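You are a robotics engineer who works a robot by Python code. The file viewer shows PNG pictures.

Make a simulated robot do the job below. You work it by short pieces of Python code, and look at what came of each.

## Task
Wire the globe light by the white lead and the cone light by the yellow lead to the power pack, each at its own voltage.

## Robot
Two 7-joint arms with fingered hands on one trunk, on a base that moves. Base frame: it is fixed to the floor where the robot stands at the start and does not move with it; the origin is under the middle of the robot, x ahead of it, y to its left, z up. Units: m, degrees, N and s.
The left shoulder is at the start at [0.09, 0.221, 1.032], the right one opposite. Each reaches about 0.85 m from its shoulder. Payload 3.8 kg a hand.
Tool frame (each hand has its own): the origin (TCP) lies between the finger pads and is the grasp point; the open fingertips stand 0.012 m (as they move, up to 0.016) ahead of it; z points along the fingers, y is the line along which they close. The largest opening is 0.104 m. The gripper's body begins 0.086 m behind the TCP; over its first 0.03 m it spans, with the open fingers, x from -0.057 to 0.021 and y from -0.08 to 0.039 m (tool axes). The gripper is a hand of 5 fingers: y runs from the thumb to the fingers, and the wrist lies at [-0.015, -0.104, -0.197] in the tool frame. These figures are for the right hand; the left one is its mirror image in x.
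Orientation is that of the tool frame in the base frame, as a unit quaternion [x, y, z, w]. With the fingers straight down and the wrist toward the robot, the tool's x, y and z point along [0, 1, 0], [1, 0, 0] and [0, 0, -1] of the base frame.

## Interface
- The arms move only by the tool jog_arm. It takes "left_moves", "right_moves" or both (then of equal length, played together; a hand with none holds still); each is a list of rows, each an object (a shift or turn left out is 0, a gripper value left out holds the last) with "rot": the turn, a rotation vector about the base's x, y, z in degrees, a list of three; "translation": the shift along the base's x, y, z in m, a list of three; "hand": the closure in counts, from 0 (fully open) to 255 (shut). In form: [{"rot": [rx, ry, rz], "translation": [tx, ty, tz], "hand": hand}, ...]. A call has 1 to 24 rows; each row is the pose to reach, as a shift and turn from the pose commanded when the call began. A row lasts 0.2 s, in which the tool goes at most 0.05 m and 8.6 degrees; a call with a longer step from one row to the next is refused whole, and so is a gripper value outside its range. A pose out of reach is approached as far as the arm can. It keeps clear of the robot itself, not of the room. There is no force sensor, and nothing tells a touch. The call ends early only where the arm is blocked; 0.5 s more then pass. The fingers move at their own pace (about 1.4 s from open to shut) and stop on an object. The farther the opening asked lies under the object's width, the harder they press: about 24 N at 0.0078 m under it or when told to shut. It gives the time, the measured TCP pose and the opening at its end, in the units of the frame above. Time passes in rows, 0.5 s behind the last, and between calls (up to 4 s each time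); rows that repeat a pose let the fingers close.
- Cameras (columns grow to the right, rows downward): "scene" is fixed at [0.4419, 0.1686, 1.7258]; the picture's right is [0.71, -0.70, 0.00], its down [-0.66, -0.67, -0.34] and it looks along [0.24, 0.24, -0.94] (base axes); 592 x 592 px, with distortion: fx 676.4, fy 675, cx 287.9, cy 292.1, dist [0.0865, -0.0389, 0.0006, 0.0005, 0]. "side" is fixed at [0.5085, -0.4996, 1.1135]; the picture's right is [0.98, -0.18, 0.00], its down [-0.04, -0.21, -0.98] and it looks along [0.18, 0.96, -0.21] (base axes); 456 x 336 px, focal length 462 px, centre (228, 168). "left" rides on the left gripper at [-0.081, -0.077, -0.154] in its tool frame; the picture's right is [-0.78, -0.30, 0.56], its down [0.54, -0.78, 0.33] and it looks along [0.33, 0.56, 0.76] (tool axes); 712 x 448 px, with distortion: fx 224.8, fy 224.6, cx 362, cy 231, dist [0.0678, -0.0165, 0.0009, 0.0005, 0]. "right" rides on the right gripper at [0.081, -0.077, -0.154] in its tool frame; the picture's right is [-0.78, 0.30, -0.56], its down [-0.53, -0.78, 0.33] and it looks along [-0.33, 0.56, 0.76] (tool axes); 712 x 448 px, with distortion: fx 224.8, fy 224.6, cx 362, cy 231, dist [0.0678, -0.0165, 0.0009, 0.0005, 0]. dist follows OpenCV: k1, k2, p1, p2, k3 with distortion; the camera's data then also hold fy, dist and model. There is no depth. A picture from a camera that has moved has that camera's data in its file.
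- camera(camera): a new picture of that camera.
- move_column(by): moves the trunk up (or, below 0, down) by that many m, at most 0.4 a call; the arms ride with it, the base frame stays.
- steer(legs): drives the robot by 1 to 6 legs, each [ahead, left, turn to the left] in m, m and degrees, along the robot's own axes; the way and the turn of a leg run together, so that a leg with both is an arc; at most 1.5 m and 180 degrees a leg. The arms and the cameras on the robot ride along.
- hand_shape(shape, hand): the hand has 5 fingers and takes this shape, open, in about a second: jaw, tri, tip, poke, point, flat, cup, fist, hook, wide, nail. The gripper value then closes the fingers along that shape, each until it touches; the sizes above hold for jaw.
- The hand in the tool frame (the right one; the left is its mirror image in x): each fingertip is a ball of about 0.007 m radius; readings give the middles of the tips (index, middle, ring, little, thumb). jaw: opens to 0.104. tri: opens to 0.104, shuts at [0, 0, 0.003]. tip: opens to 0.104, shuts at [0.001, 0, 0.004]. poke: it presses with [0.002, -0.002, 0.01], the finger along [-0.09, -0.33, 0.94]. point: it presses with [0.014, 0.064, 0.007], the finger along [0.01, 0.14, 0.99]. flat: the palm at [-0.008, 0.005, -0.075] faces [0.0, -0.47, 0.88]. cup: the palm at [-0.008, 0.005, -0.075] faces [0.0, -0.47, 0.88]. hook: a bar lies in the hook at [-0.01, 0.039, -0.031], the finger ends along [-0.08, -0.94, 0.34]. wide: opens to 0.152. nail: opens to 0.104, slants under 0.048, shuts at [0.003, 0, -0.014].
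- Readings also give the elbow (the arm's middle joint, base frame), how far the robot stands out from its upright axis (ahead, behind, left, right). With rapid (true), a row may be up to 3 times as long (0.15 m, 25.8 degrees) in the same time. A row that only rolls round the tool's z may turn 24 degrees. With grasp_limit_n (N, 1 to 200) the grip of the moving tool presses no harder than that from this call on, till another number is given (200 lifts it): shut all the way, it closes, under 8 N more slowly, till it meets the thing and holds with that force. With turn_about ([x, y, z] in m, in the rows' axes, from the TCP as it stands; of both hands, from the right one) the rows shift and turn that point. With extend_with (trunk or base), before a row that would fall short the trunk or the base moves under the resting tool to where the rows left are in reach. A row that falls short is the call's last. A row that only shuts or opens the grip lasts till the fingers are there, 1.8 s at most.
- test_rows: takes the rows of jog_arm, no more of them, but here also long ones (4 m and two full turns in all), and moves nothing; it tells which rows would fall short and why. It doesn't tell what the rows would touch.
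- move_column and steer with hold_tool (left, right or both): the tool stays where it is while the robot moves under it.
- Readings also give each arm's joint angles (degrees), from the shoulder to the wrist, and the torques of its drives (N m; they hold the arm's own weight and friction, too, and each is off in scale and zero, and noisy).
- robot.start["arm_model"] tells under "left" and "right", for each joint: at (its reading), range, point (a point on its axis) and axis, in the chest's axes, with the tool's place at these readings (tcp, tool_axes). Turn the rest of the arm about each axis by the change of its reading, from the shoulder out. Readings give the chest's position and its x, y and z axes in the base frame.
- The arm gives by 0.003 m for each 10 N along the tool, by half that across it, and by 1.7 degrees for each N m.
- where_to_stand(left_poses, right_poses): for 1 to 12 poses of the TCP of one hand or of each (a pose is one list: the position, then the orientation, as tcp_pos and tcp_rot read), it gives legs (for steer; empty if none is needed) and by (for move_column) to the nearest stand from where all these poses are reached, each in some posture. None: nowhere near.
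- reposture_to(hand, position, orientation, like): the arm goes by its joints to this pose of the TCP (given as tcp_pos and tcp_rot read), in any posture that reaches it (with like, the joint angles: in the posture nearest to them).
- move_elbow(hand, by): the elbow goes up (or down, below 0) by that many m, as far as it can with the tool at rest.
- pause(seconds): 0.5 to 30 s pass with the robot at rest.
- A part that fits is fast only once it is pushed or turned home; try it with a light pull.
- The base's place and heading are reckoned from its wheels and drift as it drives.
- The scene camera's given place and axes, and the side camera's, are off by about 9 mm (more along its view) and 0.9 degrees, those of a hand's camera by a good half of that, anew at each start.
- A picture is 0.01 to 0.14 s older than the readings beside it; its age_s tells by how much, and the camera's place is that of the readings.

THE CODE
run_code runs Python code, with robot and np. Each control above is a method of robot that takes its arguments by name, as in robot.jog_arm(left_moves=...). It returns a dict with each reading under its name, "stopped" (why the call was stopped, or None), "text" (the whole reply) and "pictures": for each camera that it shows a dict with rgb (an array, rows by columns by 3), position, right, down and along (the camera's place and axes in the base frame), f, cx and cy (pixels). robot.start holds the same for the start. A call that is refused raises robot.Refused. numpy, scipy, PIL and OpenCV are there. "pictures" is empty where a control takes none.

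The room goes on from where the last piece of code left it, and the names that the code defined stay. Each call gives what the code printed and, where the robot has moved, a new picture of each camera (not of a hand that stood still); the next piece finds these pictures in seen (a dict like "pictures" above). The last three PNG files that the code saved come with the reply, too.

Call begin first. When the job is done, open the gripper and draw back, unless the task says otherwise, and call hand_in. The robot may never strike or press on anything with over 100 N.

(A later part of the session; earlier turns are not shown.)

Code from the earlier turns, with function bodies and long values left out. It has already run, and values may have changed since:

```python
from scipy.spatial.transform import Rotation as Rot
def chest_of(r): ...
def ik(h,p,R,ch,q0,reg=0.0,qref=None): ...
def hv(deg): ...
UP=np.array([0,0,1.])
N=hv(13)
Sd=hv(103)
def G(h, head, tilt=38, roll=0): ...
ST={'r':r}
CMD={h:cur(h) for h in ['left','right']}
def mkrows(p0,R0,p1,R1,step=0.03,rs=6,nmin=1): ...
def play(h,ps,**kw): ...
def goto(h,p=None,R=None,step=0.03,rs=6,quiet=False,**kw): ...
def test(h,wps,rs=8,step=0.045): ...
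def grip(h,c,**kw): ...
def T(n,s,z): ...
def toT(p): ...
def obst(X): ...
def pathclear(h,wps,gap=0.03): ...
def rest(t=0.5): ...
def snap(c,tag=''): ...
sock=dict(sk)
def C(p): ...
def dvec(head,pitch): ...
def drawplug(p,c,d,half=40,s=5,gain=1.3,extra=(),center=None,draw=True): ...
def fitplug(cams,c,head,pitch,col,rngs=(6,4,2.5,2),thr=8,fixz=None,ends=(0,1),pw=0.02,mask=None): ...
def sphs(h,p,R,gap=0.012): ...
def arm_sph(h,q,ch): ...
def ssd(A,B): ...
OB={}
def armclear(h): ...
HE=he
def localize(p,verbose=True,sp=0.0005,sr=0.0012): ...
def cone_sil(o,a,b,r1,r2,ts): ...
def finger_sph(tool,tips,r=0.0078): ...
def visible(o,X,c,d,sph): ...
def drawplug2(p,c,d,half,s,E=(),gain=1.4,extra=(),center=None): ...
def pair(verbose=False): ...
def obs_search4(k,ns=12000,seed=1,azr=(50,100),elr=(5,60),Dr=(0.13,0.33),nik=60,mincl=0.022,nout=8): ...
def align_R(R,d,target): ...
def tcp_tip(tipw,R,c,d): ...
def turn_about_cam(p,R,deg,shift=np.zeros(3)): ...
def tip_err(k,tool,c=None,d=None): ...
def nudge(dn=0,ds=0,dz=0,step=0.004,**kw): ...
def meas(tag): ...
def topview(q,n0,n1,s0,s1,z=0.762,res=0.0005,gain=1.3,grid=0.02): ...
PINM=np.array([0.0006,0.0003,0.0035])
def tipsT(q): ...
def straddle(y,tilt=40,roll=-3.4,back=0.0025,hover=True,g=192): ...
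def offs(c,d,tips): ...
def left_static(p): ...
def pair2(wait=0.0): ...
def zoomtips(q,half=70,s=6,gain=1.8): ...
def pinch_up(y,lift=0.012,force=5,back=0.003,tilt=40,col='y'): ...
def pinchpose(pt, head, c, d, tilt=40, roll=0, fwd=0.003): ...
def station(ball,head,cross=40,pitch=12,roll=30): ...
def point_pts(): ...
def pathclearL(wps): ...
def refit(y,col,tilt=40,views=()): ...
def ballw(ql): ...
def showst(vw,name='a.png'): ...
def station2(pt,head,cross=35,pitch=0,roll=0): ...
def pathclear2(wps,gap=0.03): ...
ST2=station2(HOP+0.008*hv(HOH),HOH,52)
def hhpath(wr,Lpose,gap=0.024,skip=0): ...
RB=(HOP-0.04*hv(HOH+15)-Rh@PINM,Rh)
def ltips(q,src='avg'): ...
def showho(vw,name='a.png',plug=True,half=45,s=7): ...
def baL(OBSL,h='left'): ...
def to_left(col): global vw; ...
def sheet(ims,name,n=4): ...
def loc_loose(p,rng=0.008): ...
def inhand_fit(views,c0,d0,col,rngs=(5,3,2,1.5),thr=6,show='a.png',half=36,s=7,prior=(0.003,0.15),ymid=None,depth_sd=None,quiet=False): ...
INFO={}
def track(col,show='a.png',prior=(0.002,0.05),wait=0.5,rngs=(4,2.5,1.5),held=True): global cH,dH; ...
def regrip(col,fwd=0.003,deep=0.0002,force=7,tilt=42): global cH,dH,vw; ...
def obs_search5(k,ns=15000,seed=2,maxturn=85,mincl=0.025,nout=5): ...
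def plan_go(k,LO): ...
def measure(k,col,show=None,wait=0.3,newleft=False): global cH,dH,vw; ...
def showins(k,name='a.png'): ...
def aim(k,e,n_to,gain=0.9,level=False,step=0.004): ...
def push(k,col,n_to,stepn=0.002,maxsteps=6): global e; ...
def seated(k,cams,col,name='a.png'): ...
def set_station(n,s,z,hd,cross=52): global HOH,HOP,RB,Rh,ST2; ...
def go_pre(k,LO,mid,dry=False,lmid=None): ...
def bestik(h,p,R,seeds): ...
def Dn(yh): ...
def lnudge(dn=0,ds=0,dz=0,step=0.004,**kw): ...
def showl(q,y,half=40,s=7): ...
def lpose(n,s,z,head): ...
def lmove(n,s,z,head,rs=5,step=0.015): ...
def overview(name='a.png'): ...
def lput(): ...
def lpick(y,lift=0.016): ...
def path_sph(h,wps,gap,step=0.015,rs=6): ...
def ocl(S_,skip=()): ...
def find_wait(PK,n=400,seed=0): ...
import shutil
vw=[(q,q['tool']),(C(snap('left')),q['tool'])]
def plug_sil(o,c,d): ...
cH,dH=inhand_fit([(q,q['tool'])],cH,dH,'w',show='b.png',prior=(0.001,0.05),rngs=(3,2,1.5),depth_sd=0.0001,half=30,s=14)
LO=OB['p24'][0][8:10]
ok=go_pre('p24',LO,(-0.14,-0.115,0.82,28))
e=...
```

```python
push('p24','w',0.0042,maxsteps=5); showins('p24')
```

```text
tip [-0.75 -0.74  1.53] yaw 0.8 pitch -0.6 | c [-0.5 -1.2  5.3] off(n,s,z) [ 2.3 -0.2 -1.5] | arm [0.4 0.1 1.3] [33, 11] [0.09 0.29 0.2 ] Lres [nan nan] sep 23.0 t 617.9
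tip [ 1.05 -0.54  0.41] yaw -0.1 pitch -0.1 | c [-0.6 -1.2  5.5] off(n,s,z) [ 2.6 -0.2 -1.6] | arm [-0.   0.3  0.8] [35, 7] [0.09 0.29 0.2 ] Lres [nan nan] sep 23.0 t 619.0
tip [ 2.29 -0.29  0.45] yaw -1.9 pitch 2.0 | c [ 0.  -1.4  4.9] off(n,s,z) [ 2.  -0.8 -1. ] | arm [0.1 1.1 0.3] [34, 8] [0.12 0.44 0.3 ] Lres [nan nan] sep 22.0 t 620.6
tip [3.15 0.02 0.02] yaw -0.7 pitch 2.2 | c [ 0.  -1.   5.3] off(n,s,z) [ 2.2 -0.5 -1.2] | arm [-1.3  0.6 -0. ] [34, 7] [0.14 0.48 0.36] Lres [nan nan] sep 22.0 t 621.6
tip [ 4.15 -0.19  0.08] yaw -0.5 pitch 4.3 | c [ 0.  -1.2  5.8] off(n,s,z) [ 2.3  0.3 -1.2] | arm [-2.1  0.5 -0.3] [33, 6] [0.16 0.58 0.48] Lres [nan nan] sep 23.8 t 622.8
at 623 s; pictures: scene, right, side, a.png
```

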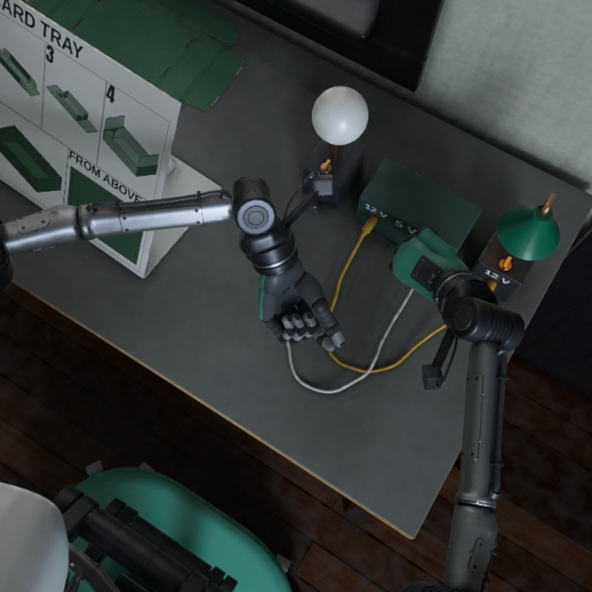

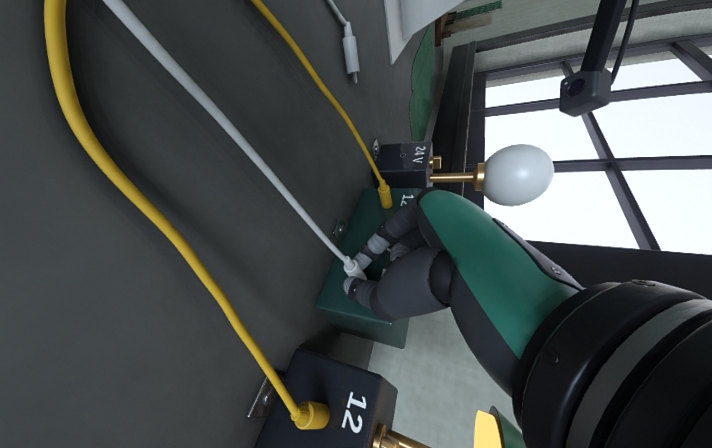

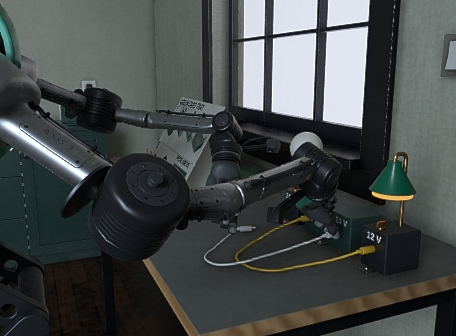

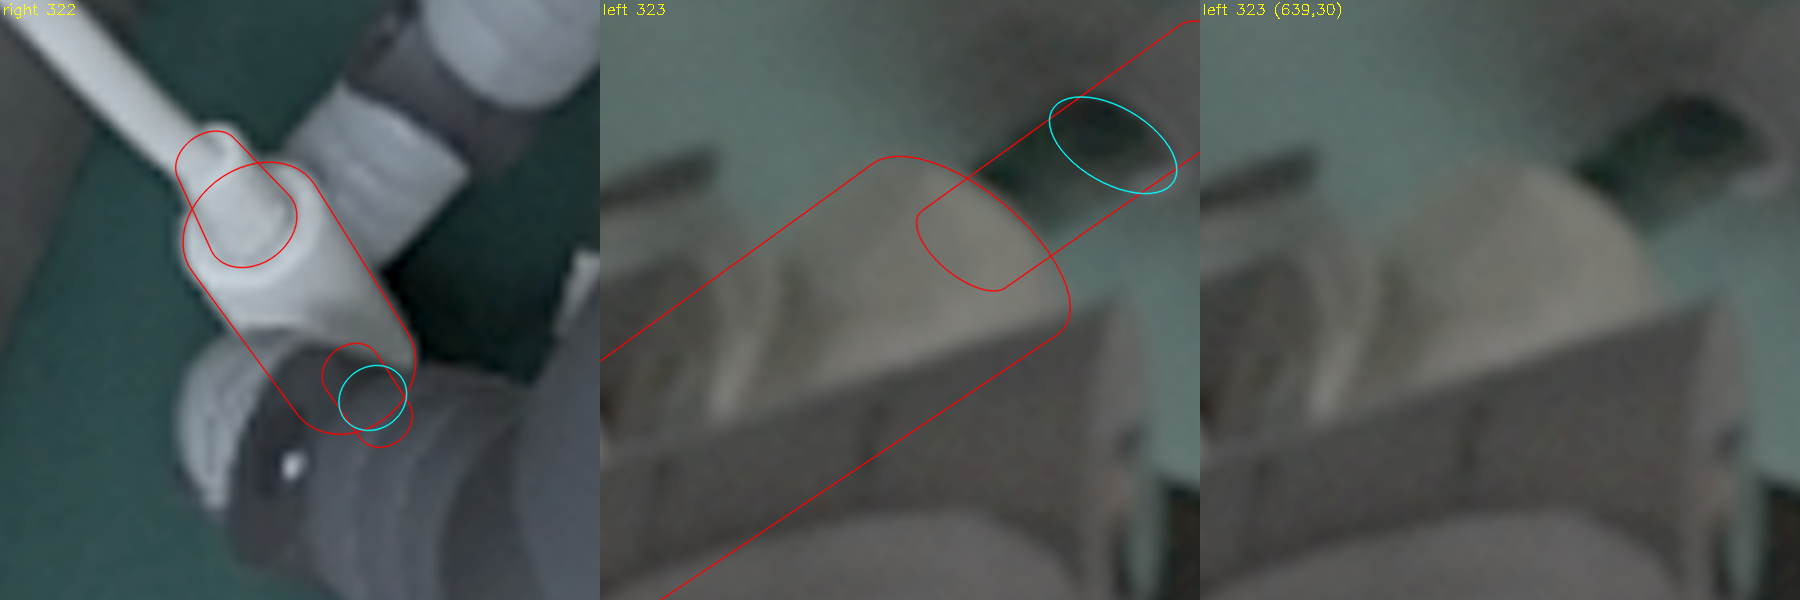

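```python
ST['r']=robot.jog_arm(right_moves=[{'translation':[0,0,0]}]*3,grasp_limit_n=17)
nudge(0.001,0,0.0007,step=0.001,quiet=True); e=measure('p24','w')
for i in range(4):
    dw=vw[0][1][1]@dH
    if e[0]>0.0088 or abs(np.degrees(np.arcsin(dw[2])))>8: break
    nudge(0.0015,0,0,step=0.001,quiet=True); e=measure('p24','w')
showins('p24')
```

```text
tip [5.05 0.33 0.02] yaw -0.1 pitch 1.9 | c [1.2 0.1 5.9] off(n,s,z) [ 2.4  0.3 -0.9] | arm [-1.4 -0.4  0.6] [34, 9] [0.08 0.28 0.22] Lres [nan nan] sep 21.8 t 624.8
tip [ 5.8   2.22 -0.95] yaw -2.5 pitch -1.6 | c [1.1 0.6 5.8] off(n,s,z) [ 1.5  0.8 -2.2] | arm [-2.2  1.9  0.8] [31, 5] [0.09 0.31 0.23] Lres [nan nan] sep 21.5 t 626.2
tip [ 6.57  1.57 -1.14] yaw -1.6 pitch 0.2 | c [1.  1.1 6.4] off(n,s,z) [ 1.9  1.3 -2.6] | arm [-3.4  0.4  0.4] [31, 7] [0.11 0.3  0.22] Lres [nan nan] sep 21.7 t 627.3
tip [ 6.97  0.51 -0.4 ] yaw -3.7 pitch 2.1 | c [0.8 0.5 6.2] off(n,s,z) [ 1.9  0.8 -2.4] | arm [-4.5  0.7  0.1] [32, 6] [0.17 0.84 0.69] Lres [nan nan] sep 21.7 t 628.6
tip [10.28  1.42 -1.18] yaw 1.1 pitch -0.5 | c [ 0.4 -0.2  6. ] off(n,s,z) [ 2.4  0.3 -2.2] | arm [-2.9  0.5 -0.1] [28, 3] [0.18 0.32 0.24] Lres [nan nan] sep 20.5 t 629.7
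at 630 s; pictures: scene, right, side, a.png
```

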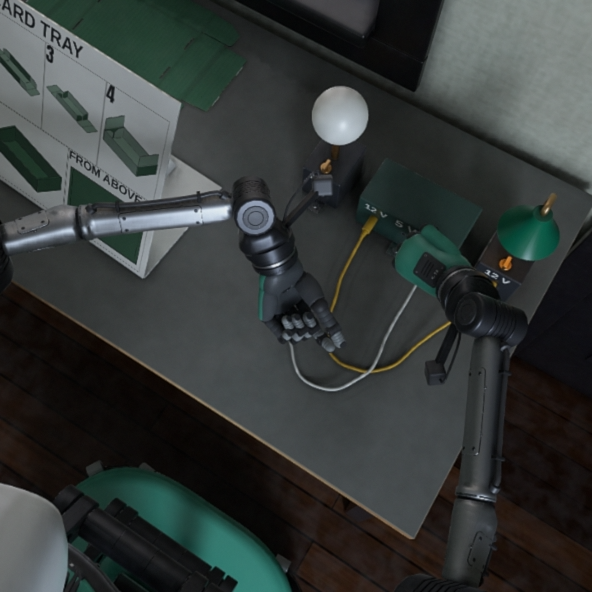

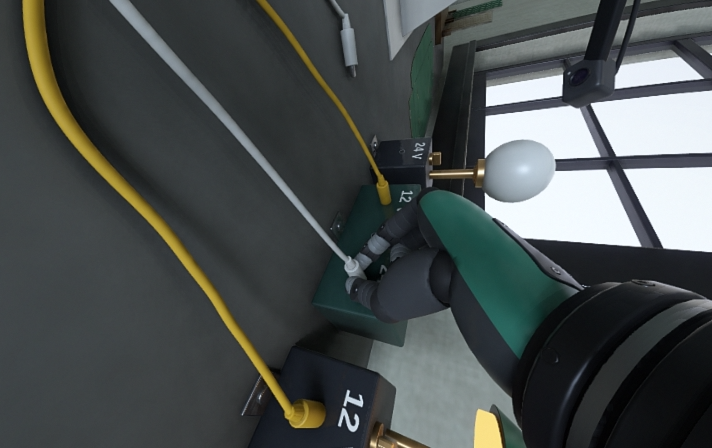

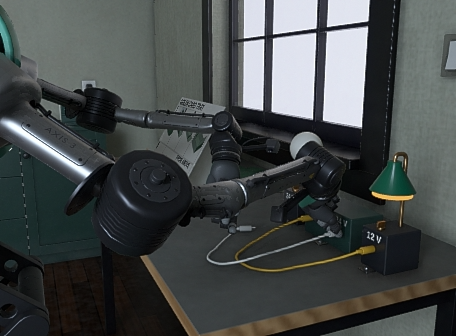

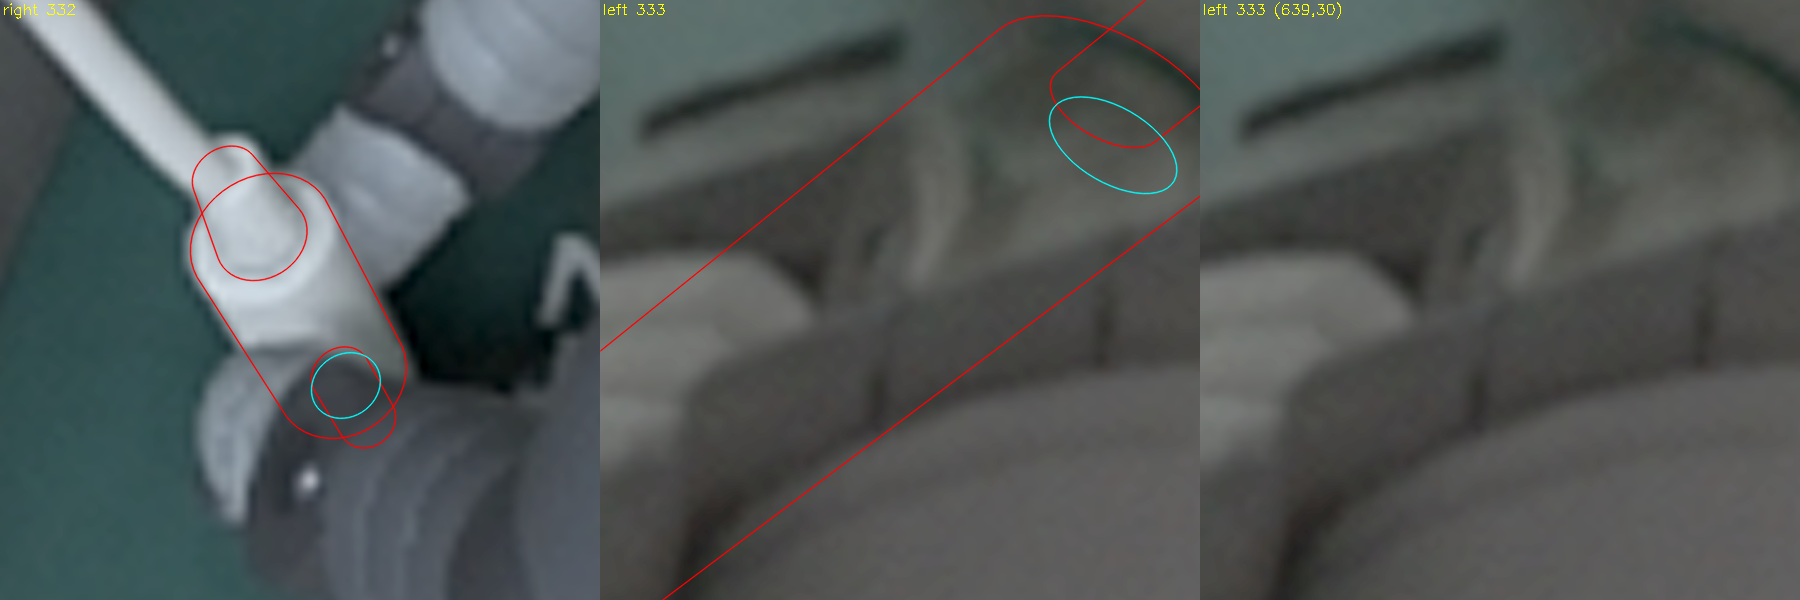

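```python
ims=[drawplug(vw[1][0],sock['p24']-0.001*N,N,26,11,2.2,draw=False)]
for i in range(2):
    nudge(0.0012,0,0,step=0.001,quiet=True); e=measure('p24','w')
    ims.append(drawplug(vw[1][0],sock['p24']-0.001*N,N,26,11,2.2,draw=False))
sheet(ims,'b.png',3)
```

```text
tip [10.95 -0.17  0.15] yaw 0.6 pitch 0.5 | c [-0.  -1.1  5.5] off(n,s,z) [ 2.  -0.2 -1.9] | arm [-3.4  0.   0.2] [31, 0] [2.3  1.09 1.02] Lres [nan nan] sep 21.3 t 631.2
tip [11.74  0.45 -0.62] yaw -0.2 pitch 0.5 | c [-0.  -0.6  6.4] off(n,s,z) [ 2.6  0.3 -2.6] | arm [-4.4  0.5  0.1] [31, 1] [0.26 0.54 0.41] Lres [nan nan] sep 21.3 t 632.2
at 632 s; pictures: scene, side, b.png
```

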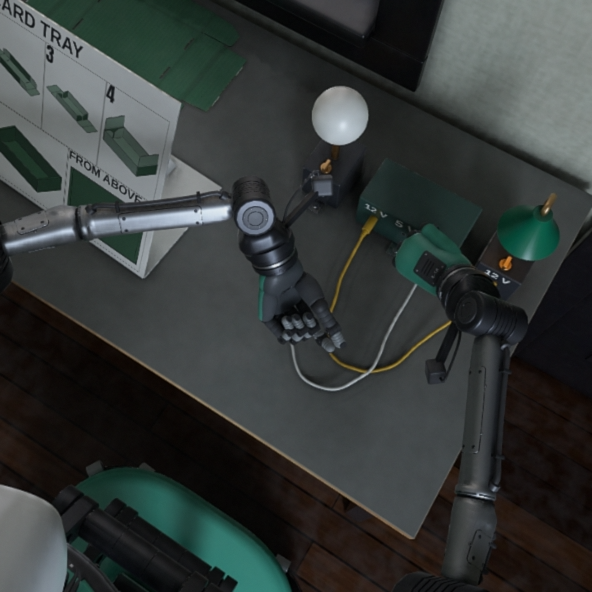

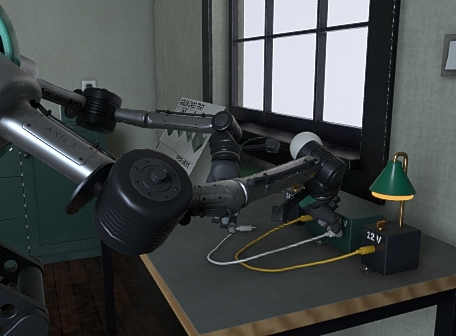

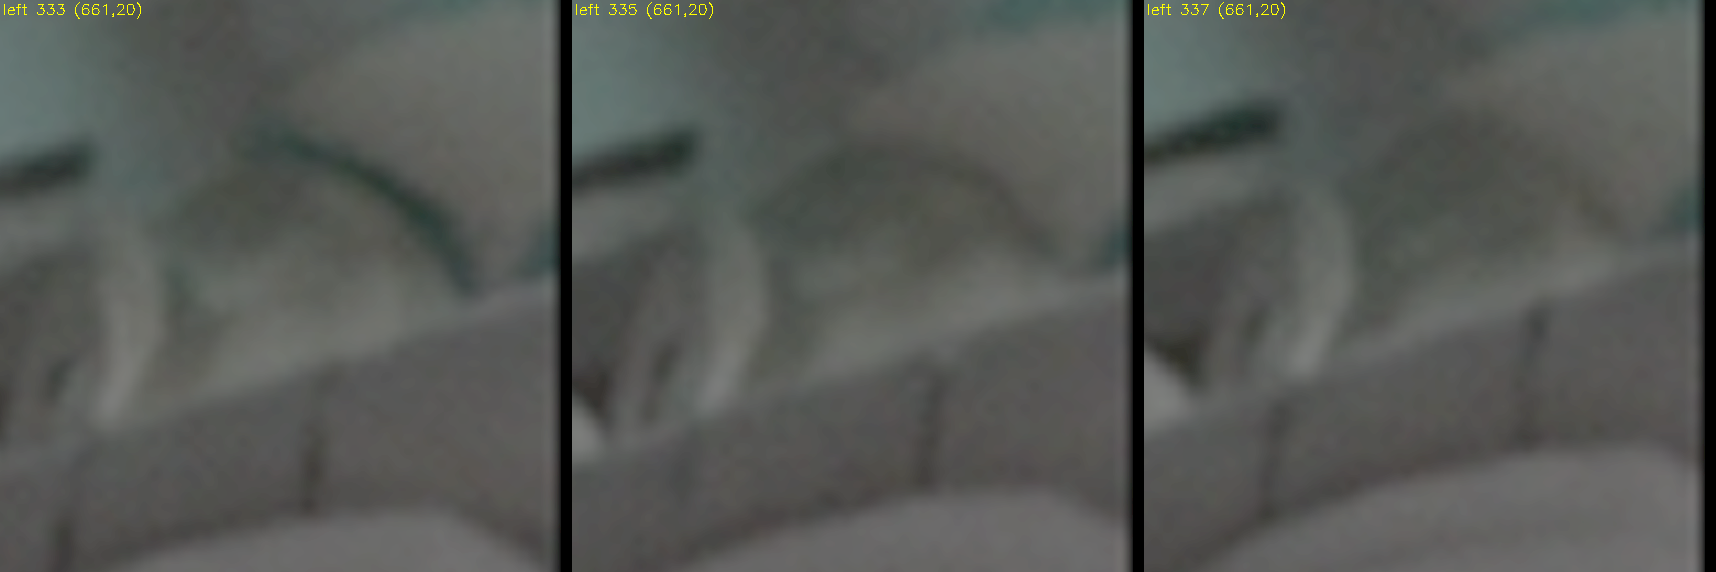

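```python
nudge(-0.0042,0,0,step=0.002,quiet=True)
grip('right',196,grasp_limit_n=200)
nudge(-0.012,0,0.012,step=0.006,quiet=True)
nudge(-0.03,0,0.03,step=0.01,quiet=True); rest(); qa=localize(snap('right'),False); qb=left_static(snap('left'))
seated('p24',[qa,qb],'w')
w2=fitplug([qa,qb],T(-0.125,0.142,0.7661),355,0,'w',rngs=(8,5,3,2),fixz=0.7661,pw=1)
sheet([drawplug(q,w2[:3],dvec(*w2[3:]),50,5) for q in (qa,qb)],'b.png',2)
```

```text
right gap 0.0228 tips [0.001, 0.0196, 0.0053] [-0.0001, -0.0203, 0.0029] None
fit [ 0.8651  0.3062  0.8015 16.6193 -5.9794] T [-0.0144 -0.0504  0.8015] med res 0.03 n 22
gap of shoulder to front if fit holds, mm 1.5 front/rear edge offsets [(np.float64(0.8), np.float64(-3.6)), (np.float64(0.1), np.float64(-0.4))]
fit [  0.7176   0.4581   0.7662 352.9431  -0.145 ] T [-0.124   0.1308  0.7662] med res 0.39 n 49
at 638 s; pictures: scene, right, side, a.png, b.png
```

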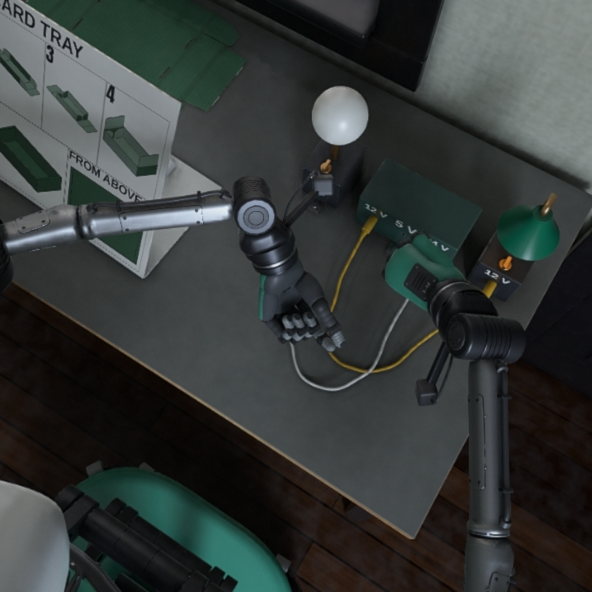

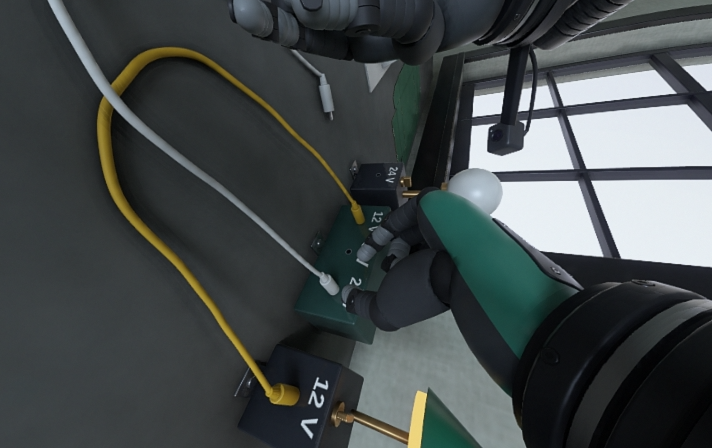

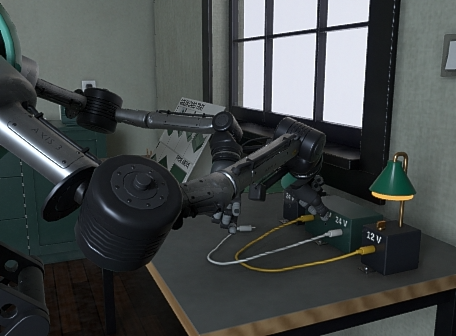

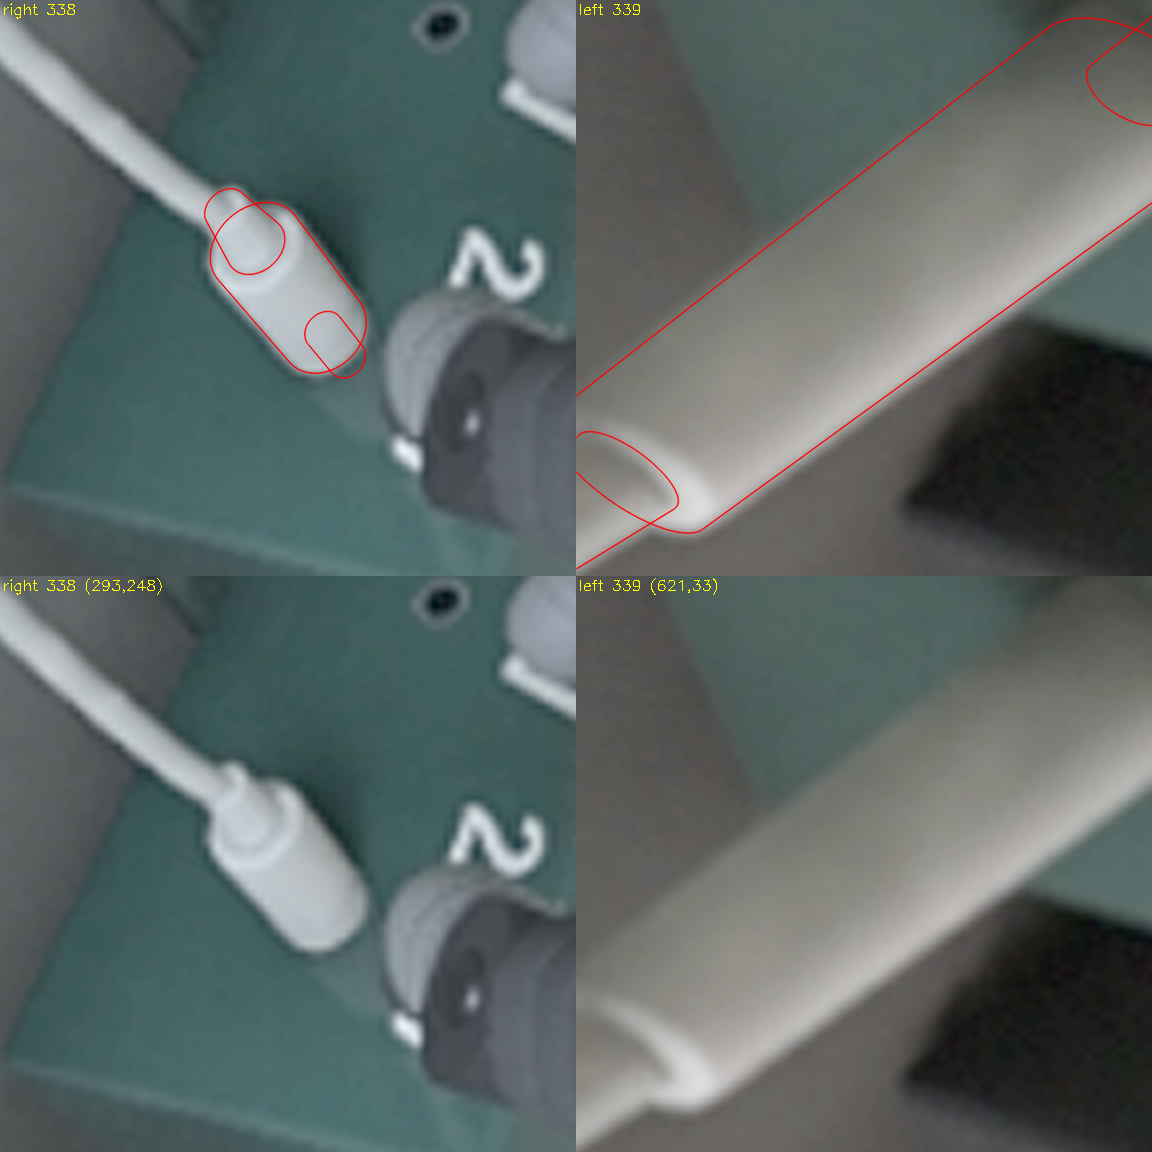

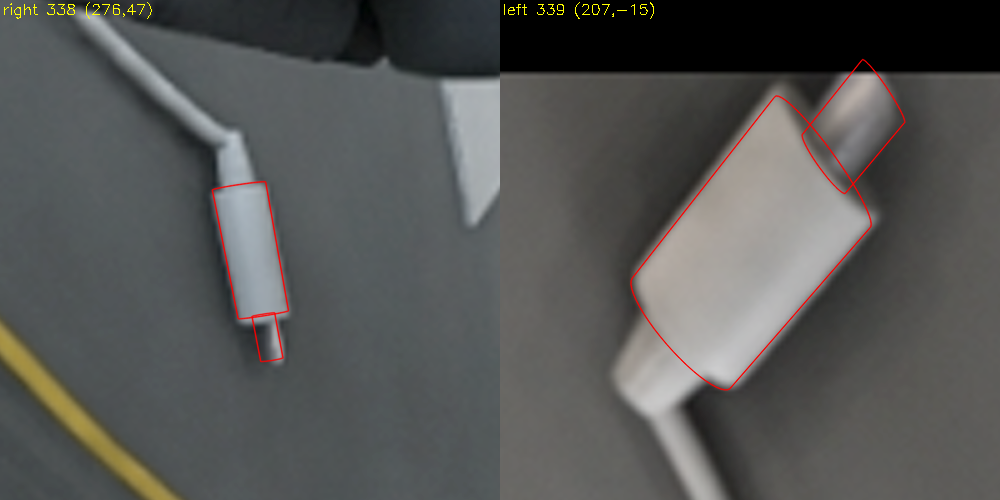

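```python
ch=chest_of(ST['r']); ql=np.array(ST['r']['left_joint angles'],float); qr=np.array(ST['r']['right_joint angles'],float)
for i,c in enumerate(OB['globe']): print(i,np.round(c[:8],3),toT(c[8]),toT(c[8]+c[9]@HE['left'][0]),np.round(c[10]),np.round(c[9][:,2],2),np.round(c[9][:,1],2))
res=[]
for n in (-0.18,-0.21,-0.24,-0.27):
  for s in (0.0,0.03,0.06,0.09):
    for hd in (45,55,65,75):
        P=T(n,s,0.86); L=station2(P+0.008*hv(hd),hd,52); a=min(ocl(sphs('left',*L,0.024)).values())
        if a<0.03: continue
        q,e_,m=ik('left',*L,ch,ql); A=arm_sph('left',q,ch); ac=min(float((vv-A[1]).min()) for vv in obst(A[0]).values())
        Rr=G('right',hd,48,0); q2,e2,m2=ik('right',P-Rr@PINM,Rr,ch,qr)
        if e_<0.05 and e2<0.05: res.append((n,s,hd,a,round(ac,3),round(m),round(m2)))
for r_ in res: print(r_)
```

```text
0 [ 0.138  0.316 45.171 37.474  6.    15.805  0.033  0.085] [-0.2691  0.1812  0.8789] [-0.2074  0.3241  0.9926] [ 67.  70. -78. 118. 102. -45. 124.] [ 0.3  -0.94 -0.19] [ 0.06  0.22 -0.97]
1 [ 0.151  0.32  33.478  9.549  7.    78.441  0.046  0.044] [-0.235   0.1669  0.9546] [-0.2935  0.32    0.8532] [ -3.  40. -16. 121. 128. -27. 135.] [ 0.84 -0.22  0.49] [ 0.05 -0.88 -0.48]
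2 [ 0.181  0.327 43.127 19.111  6.    58.196  0.04   0.061] [-0.2397  0.166   0.8897] [-0.256   0.3573  0.9072] [  87.   70. -106.  119.  131.  -22.  156.] [ 0.8  -0.6  -0.04] [-0.38 -0.46 -0.8 ]
3 [ 0.182  0.306 34.402  4.951  7.    79.235  0.025  0.036] [-0.2139  0.1731  0.9336] [-0.282   0.3183  0.8266] [ -6.  20. -14. 112. 132. -26.  94.] [ 0.7  -0.09  0.71] [ 0.46 -0.7  -0.54]
4 [ 0.194  0.309 37.808 31.211  8.    56.71   0.027  0.027] [-0.1904  0.1721  0.8322] [-0.239   0.3079  0.9601] [ 10.   9. -14. 119.  19. -83. 155.] [ 0.85 -0.44 -0.29] [-0.2   0.25 -0.95]
(-0.18, 0.0, 65, 0.04, 0.077, 27, 37)
(-0.18, 0.0, 75, 0.04, 0.106, 10, 29)
(-0.18, 0.03, 65, 0.033, 0.069, 30, 39)
(-0.18, 0.03, 75, 0.031, 0.097, 11, 31)
(-0.21, 0.0, 55, 0.04, 0.07, 39, 40)
(-0.21, 0.0, 65, 0.04, 0.098, 22, 39)
(-0.21, 0.0, 75, 0.04, 0.128, 8, 31)
(-0.21, 0.03, 65, 0.036, 0.092, 25, 41)
(-0.21, 0.03, 75, 0.04, 0.121, 11, 33)
(-0.24, 0.0, 45, 0.04, 0.066, 50, 26)
(-0.24, 0.0, 55, 0.04, 0.092, 35, 33)
(-0.24, 0.0, 65, 0.04, 0.12, 18, 40)
(-0.24, 0.0, 75, 0.04, 0.139, 12, 33)
(-0.24, 0.03, 55, 0.04, 0.087, 38, 32)
(-0.24, 0.03, 65, 0.04, 0.116, 21, 39)
(-0.24, 0.03, 75, 0.04, 0.144, 8, 35)
(-0.24, 0.06, 75, 0.038, 0.143, 7, 37)
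(-0.24, 0.09, 75, 0.031, 0.146, 13, 39)
(-0.27, 0.0, 45, 0.04, 0.087, 43, 20)
(-0.27, 0.0, 55, 0.04, 0.114, 31, 26)
(-0.27, 0.0, 65, 0.04, 0.143, 15, 33)
(-0.27, 0.0, 75, 0.04, 0.148, 9, 36)
(-0.27, 0.03, 45, 0.04, 0.083, 42, 20)
(-0.27, 0.03, 55, 0.04, 0.111, 34, 26)
(-0.27, 0.03, 65, 0.04, 0.14, 18, 32)
(-0.27, 0.03, 75, 0.04, 0.154, 9, 37)
(-0.27, 0.06, 45, 0.032, 0.084, 41, 20)
(-0.27, 0.06, 65, 0.038, 0.142, 22, 33)
(-0.27, 0.06, 75, 0.04, 0.16, 10, 39)
(-0.27, 0.09, 75, 0.04, 0.165, 12, 40)
at 638 s; pictures: none, as the robot has not moved
```

```python
set_station(-0.19,0.025,0.86,63)
OBg=obs_search5('globe',ns=30000,seed=5,maxturn=90,mincl=0.025,nout=8)
Rp=G('right',w2[3],40,-3.4); PK=(w2[:3]-Rp@PINM,Rp)
SRp=path_sph('right',[(PK[0]+0.03*UP,PK[1]),PK,(PK[0]+0.047*UP-0.01*N,PK[1]),RB],0.024,0.03,12)
for c in OBg: print('vs pick path',round(ssd(sphs('left',c[8],c[9],0.024),SRp),3),np.round(c[9][:,2],2),np.round(c[9][:,1],2))
```

```text
left {'table': 0.037, 'sign': 0.037} [ 58.  39. -67.  98.  89. -43. 141.] 0.0 31 arm 0.072 right {} hh 0.009
globe 17 candidates
[ 0.092  0.327 35.087 26.278  9.    13.965  0.062  0.042] tcp [-0.2856  0.1326  0.8843] cam [-0.2707  0.3149  0.9451] [ 15.  57. -29. 130.  76. -45. 156.] 14 0.184
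[ 0.104  0.317 39.571 43.757  8.    16.949  0.052  0.055] tcp [-0.2676  0.1476  0.9071] cam [-0.2071  0.292   1.0195] [ 68.  64. -69. 122.  94. -59. 154.] 18 0.171
[ 0.143  0.311 46.657 42.416  8.    11.708  0.033  0.044] tcp [-0.23    0.1509  0.9148] cam [-0.1882  0.3132  1.0101] [ 44.  61. -48. 117.  95. -48. 128.] 27 0.144
[ 0.15   0.316 47.73  44.036  6.    15.461  0.031  0.067] tcp [-0.2467  0.1721  0.9056] cam [-0.1831  0.314   1.0195] [ 71.  66. -72. 117. 100. -57. 139.] 27 0.153
[ 0.153  0.308 31.987  5.787  8.    54.753  0.028  0.029] tcp [-0.2268  0.1276  0.8538] cam [-0.2902  0.3083  0.8312] [ -4.   9.  -7. 120.  64. -57. 161.] 11 0.106
[ 0.155  0.303 40.294 31.252  7.    15.465  0.044  0.045] tcp [-0.2268  0.14    0.8742] cam [-0.2283  0.3138  0.9576] [ 20.  48. -30. 122.  65. -51. 154.] 18 0.158
[ 0.157  0.327 41.952 34.591  7.    24.794  0.05   0.075] tcp [-0.2507  0.1803  0.8615] cam [-0.2308  0.3262  0.9859] [ 24.  47. -26. 125.  63. -77. 161.] 11 0.172
[ 0.196  0.33  29.11  28.828  8.    33.081  0.048  0.033] tcp [-0.2264  0.1288  0.8638] cam [-0.2828  0.2866  0.9591] [ -2.   3. -13. 129.  22. -71. 143.] 15 0.162
vs pick path 0.002 [ 0.61 -0.79  0.04] [-0.05 -0.09 -0.99]
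vs pick path 0.007 [ 0.39 -0.87 -0.29] [-0.17  0.24 -0.96]
vs pick path -0.009 [ 0.37 -0.93 -0.03] [ 0.17  0.1  -0.98]
vs pick path 0.023 [ 0.34 -0.9  -0.26] [-0.08  0.24 -0.97]
vs pick path -0.015 [ 0.91 -0.37  0.2 ] [-0.08 -0.63 -0.78]
vs pick path -0.008 [ 0.64 -0.77 -0.01] [ 0.04  0.05 -1.  ]
vs pick path 0.025 [ 0.6  -0.72 -0.34] [-0.22  0.26 -0.94]
vs pick path -0.014 [ 0.83 -0.55 -0.04] [ 0.07  0.17 -0.98]
at 638 s; pictures: none, as the robot has not moved
```

```python
LO=OBg[1][8:10]; out=[]; SB=sphs('right',*RB,0.012); Snow=sphs('right',*CMD['right'],0.024)
for base in (OBg[1],OBg[3],OBg[6]):
  for dn in (-0.06,-0.03,0):
    for ds in (0,0.02,0.04):
        for dz in (0,0.03,0.06):
            P=(base[8]+dn*N+ds*Sd+dz*UP,base[9]); S_=sphs('left',*P,0.024); a=min(ocl(S_).values()); b=ssd(S_,SRp)
            if min(a,b)<0.03: continue
            S2=path_sph('left',[P,ST2],0.024,0.03,10); S3=path_sph('left',[CMD['left'],P],0.024,0.03,10); q,e_,m=ik('left',*P,ch,ql)
            if e_>0.05 or m<12: continue
            out.append((min(a,b),a,b,min(ocl(S2).values()),ssd(S2,SB),min(ocl(S3).values()),m,P))
out.sort(key=lambda o:-min(o[0],o[3]+0.015,o[5]+0.015))
for o in out[:5]: print(np.round(o[:7],3),toT(o[7][0]))
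LW=out[0][7]; test('left',[LW,ST2,LO])
wr=[(T(-0.10,0.02,0.86),G('right',5,41,0)),(PK[0]+0.03*UP,PK[1])]
print(pathclear('right',wr,0.024),hhpath([CMD['right']]+wr,LW)); test('right',wr+[PK,RB])
```

```text
[ 0.035  0.113  0.035  0.021  0.035  0.029 12.339] [-0.3067  0.1721  0.9656]
[ 0.035  0.098  0.035  0.018  0.035  0.029 13.022] [-0.3067  0.1721  0.9356]
[ 0.048  0.108  0.048  0.016  0.035  0.029 14.136] [-0.2976  0.1876  0.9671]
[ 0.037  0.084  0.037  0.016  0.035  0.029 14.307] [-0.3067  0.1721  0.9056]
[ 0.054  0.113  0.054  0.016  0.035  0.029 12.861] [-0.3067  0.1921  0.9656]
every row is in reach
left fingertips at the last pose, as now bent (base frame): [[0.573, 0.443, 0.887], [0.549, 0.479, 0.925], [0.532, 0.479, 0.931], [0.52, 0.479, 0.935], [0.58, 0.435, 0.926]]
{'table': 0.029, 'pack': 0.052, 'gbox': 0.1, 'cbox': 0.073, 'knobs': 0.097, 'globe': 0.113, 'cone': 0.09, 'sign': 0.089} 0.0408
right hand would fall short: row 6 (row 6: the arm would meet the other arm; short by 0.017 m and 0.0 degrees; another posture of the arm reaches the last pose; with extend_with the robot looks for a place from which the rows are in reach)
right fingertips at the last pose, as now bent (base frame): [[0.653, 0.31, 0.86], [0.661, 0.275, 0.904], [0.667, 0.28, 0.921], [0.669, 0.282, 0.933], [0.687, 0.292, 0.861]]
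at 638 s; pictures: scene, side
```

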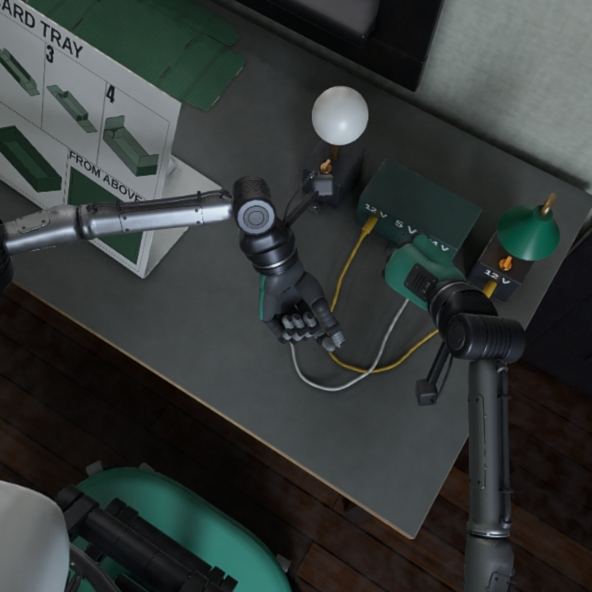

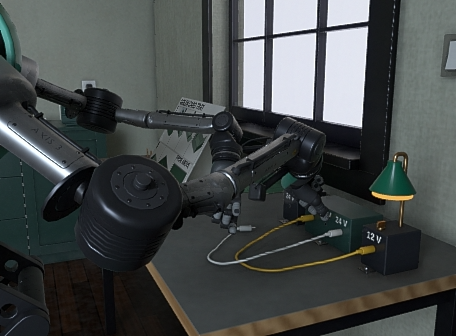

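```python
LW=out[2][7]; best=[]
Rm=Rot.from_matrix([ST2[1],LW[1]]).mean([0.7,0.3]).as_matrix()
for n in (-0.22,-0.24,-0.26,-0.28):
    for s in (0.05,0.07,0.09,0.11):
        for z in (0.87,0.90):
            V=(T(n,s,z),Rm); S2=path_sph('left',[LW,V,ST2],0.024,0.02,8); best.append((min(ocl(S2).values()),ssd(S2,SB),n,s,z))
best.sort(key=lambda b:-min(b[0],b[1])); print(np.round(best[:6],3)); LV=(T(*best[0][2:]),Rm)
wl=[(T(-0.26,0.03,0.89),CMD['left'][1]),LW]; S3=path_sph('left',[CMD['left']]+wl,0.024); print(min(ocl(S3).values()),ssd(S3,Snow))
goto('left',*wl[0],quiet=True); goto('left',*LW); print(armclear('left')); grip('left',195,grasp_limit_n=200)
test('left',[LV,ST2]); test('right',wr+[PK,RB])
```

```text
[[ 0.034  0.031 -0.28   0.07   0.87 ]
 [ 0.031  0.032 -0.24   0.07   0.9  ]
 [ 0.031  0.033 -0.26   0.07   0.87 ]
 [ 0.03   0.03  -0.22   0.05   0.87 ]
 [ 0.033  0.029 -0.26   0.07   0.9  ]
 [ 0.029  0.033 -0.28   0.09   0.9  ]]
0.029 0.059971210073216666
left at [0.5375 0.4732 0.967 ] err mm [ 1.8 -1.2 -0.1] deg [-0.12  0.26  0.11] q [70.5, 75.1, -62.3, 129.8, 104.3, -63.4, 152.0] elbow [0.1949, 0.7983, 1.1009] gap 0.026
{}
left gap 0.0245 tips [-0.0005, 0.02, 0.0038] [-0.0001, -0.0207, 0.0025] None
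every row is in reach
left fingertips at the last pose, as now bent (base frame): [[0.681, 0.347, 0.84], [0.652, 0.389, 0.864], [0.633, 0.39, 0.867], [0.621, 0.391, 0.868], [0.681, 0.347, 0.88]]
every row is in reach
right fingertips at the last pose, as now bent (base frame): [[0.653, 0.31, 0.86], [0.661, 0.275, 0.904], [0.667, 0.28, 0.921], [0.669, 0.282, 0.933], [0.687, 0.292, 0.861]]
at 641 s; pictures: scene, left, side
```

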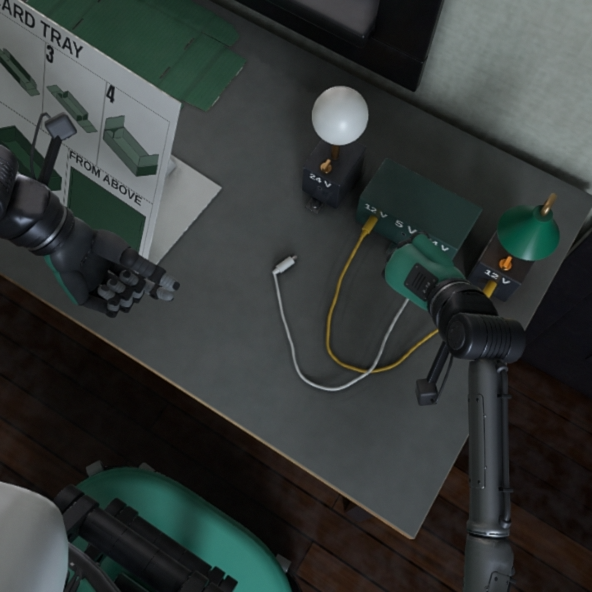

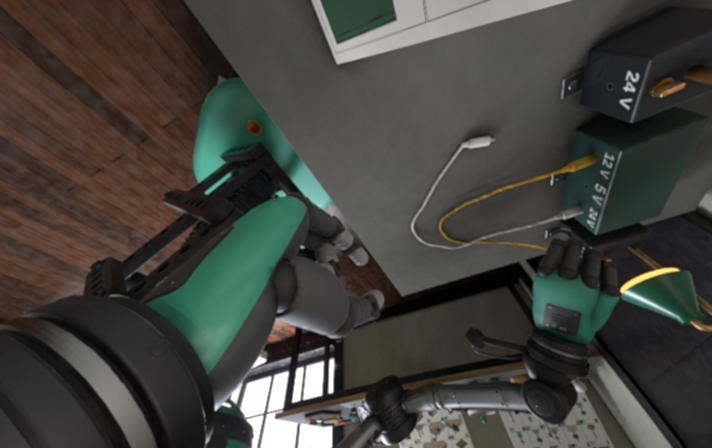

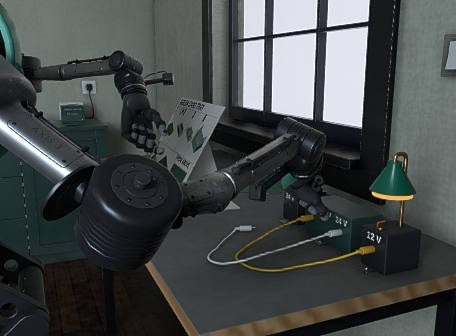

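```python
goto('right',*wr[0]); rest(); qa=localize(snap('right'))
goto('right',wr[1][0]+0.03*UP,wr[1][1],quiet=True); goto('right',*wr[1]); rest(); qb=localize(snap('right')); print(armclear('right'))
w2=fitplug([qa,qb],w2[:3],w2[3],0,'w',rngs=(5,3,2),fixz=0.7661,pw=1); y_=fitplug([qb],w2[:3],w2[3],0,'w',rngs=(5,3,2),fixz=0.7661,pw=1)
sheet([drawplug(q,w2[:3],dvec(*w2[3:]),36,8) for q in (qa,qb)],'a.png',2)
```

```text
right at [0.7681 0.3573 0.8603] err mm [2.2 1.7 0.3] deg [ 0.07 -0.    0.04] q [49.2, 34.2, -46.4, 101.0, 46.9, -51.9, -48.7] elbow [0.471, -0.0233, 0.9529] gap 0.026
loc right 9 feat, shift mm [-0.04 -0.41 -0.08] rms px 0.063 tool-cmd (n,s,z) mm [2.76 0.6  0.58]
right at [0.7157 0.4591 0.8002] err mm [-0.1  1.2  0.9] deg [-0.03  0.26 -0.13] q [42.1, 15.0, -52.8, 95.1, 11.6, -53.4, -22.6] elbow [0.4489, 0.0691, 0.9036] gap 0.026
loc right 5 feat, shift mm [-0.2   0.76 -0.16] rms px 0.032 tool-cmd (n,s,z) mm [0.39 1.26 0.96]
{}
fit [  0.719    0.4578   0.7662 353.1654   0.1752] T [-0.1227  0.1301  0.7662] med res 0.08 n 51
fit [  0.7197   0.4578   0.7661 353.5061  -0.0032] T [-0.122   0.13    0.7661] med res 0.04 n 28
at 645 s; pictures: scene, right, side, a.png
```

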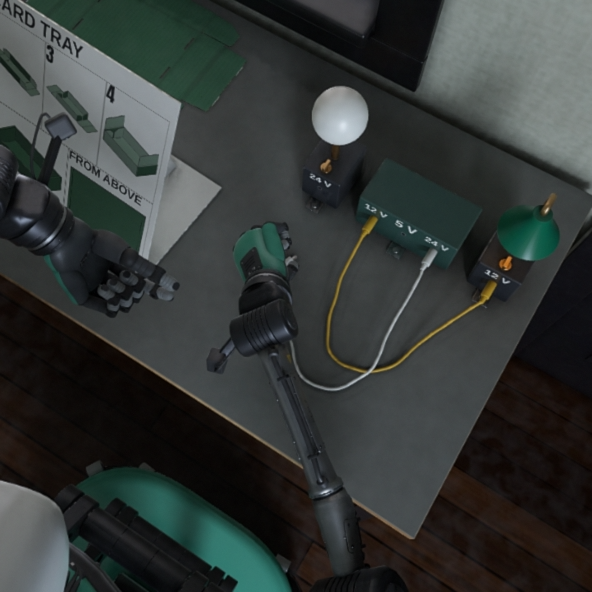

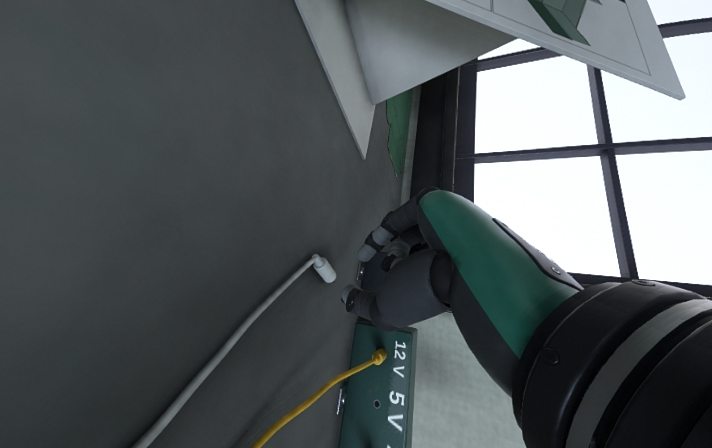

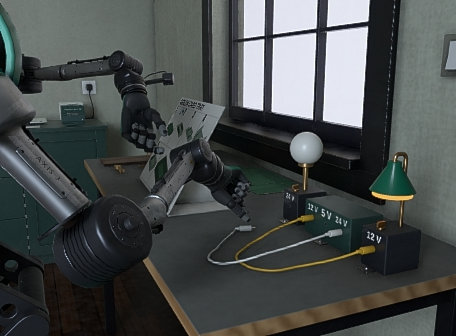

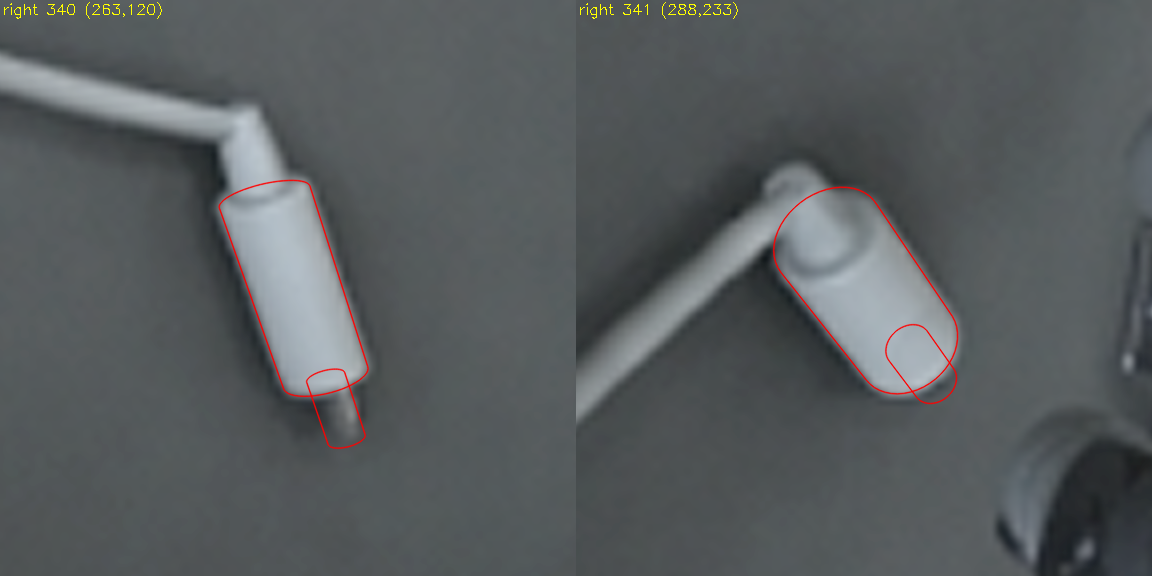

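```python
cH,dH,q=pinch_up(w2,back=0.004,col='w')
sep=np.linalg.norm(q['right_tips'][0]-q['right_tips'][4]); shutil.copy('a.png','c.png')
if sep>0.019 and INFO['n'][0]>=10:
    p0,R0=CMD['right']; RA=(p0+0.03*UP-0.01*N,R0)
    play('right',mkrows(p0,R0,*RA,0.015)+mkrows(*RA,*RB,0.015,6)); print(ST['r']['right_joint angles'],armclear('right'))
    play('left',mkrows(*CMD['left'],*LV,0.03)+mkrows(*LV,*ST2,0.02)); print(ST['r']['left_joint angles'],armclear('left'))
    q=track('w',show=None); vw=[(q,q['tool']),(C(snap('left')),q['tool'])]; showho(vw)
```

```text
clear {'table': 0.011, 'pack': 0.124, 'gbox': 0.106, 'cbox': 0.254, 'knobs': 0.113, 'globe': 0.141, 'cone': 0.271, 'sign': 0.092}
right gap 0.026 tips [0.0002, 0.0193, 0.0043] [-0.0001, -0.0203, 0.0029] None
pinch err [-0.3  1.3  1.2]
pinch err [ 0.6 -0.4 -0.6]
right gap 0.0177 tips [-0.0007, 0.016, 0.0038] [0.0001, -0.0168, 0.0031] None
right gap 0.0072 tips [0.0, 0.0092, 0.0039] [-0.0021, -0.0128, 0.0024] None
tips [[-0.1219  0.1402  0.7691]
 [-0.1287  0.1191  0.7702]]
c [-0.38 -1.54  9.19] tip(tool) [-17.14  -1.46  23.6 ] head -6.4 pitch -0.9 sd [0.74 0.62 0.52] bias [0.17]  n [28] med 0.4
plug centre from pinch: fwd 3.6 down 3.7 sep 23.9
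[52.0, 48.2, -47.1, 96.0, 110.3, -73.2, -124.2] {}
[62.1, 39.9, -72.0, 97.8, 92.1, -40.8, 140.8] {'sign': 0.071}
c [-0.35 -1.68  8.97] tip(tool) [-17.34  -2.13  23.09] head 61.7 pitch 2.4 sd [0.89 0.58 0.74] bias [-0.09]  n [29] med 0.48
plug centre from pinch: fwd 3.7 down 3.5 sep 22.4
left tips T [[-0.1837  0.0329  0.8404]
 [-0.1843  0.0339  0.8811]]
at 662 s; pictures: scene, right, left, side, c.png, a.png
```

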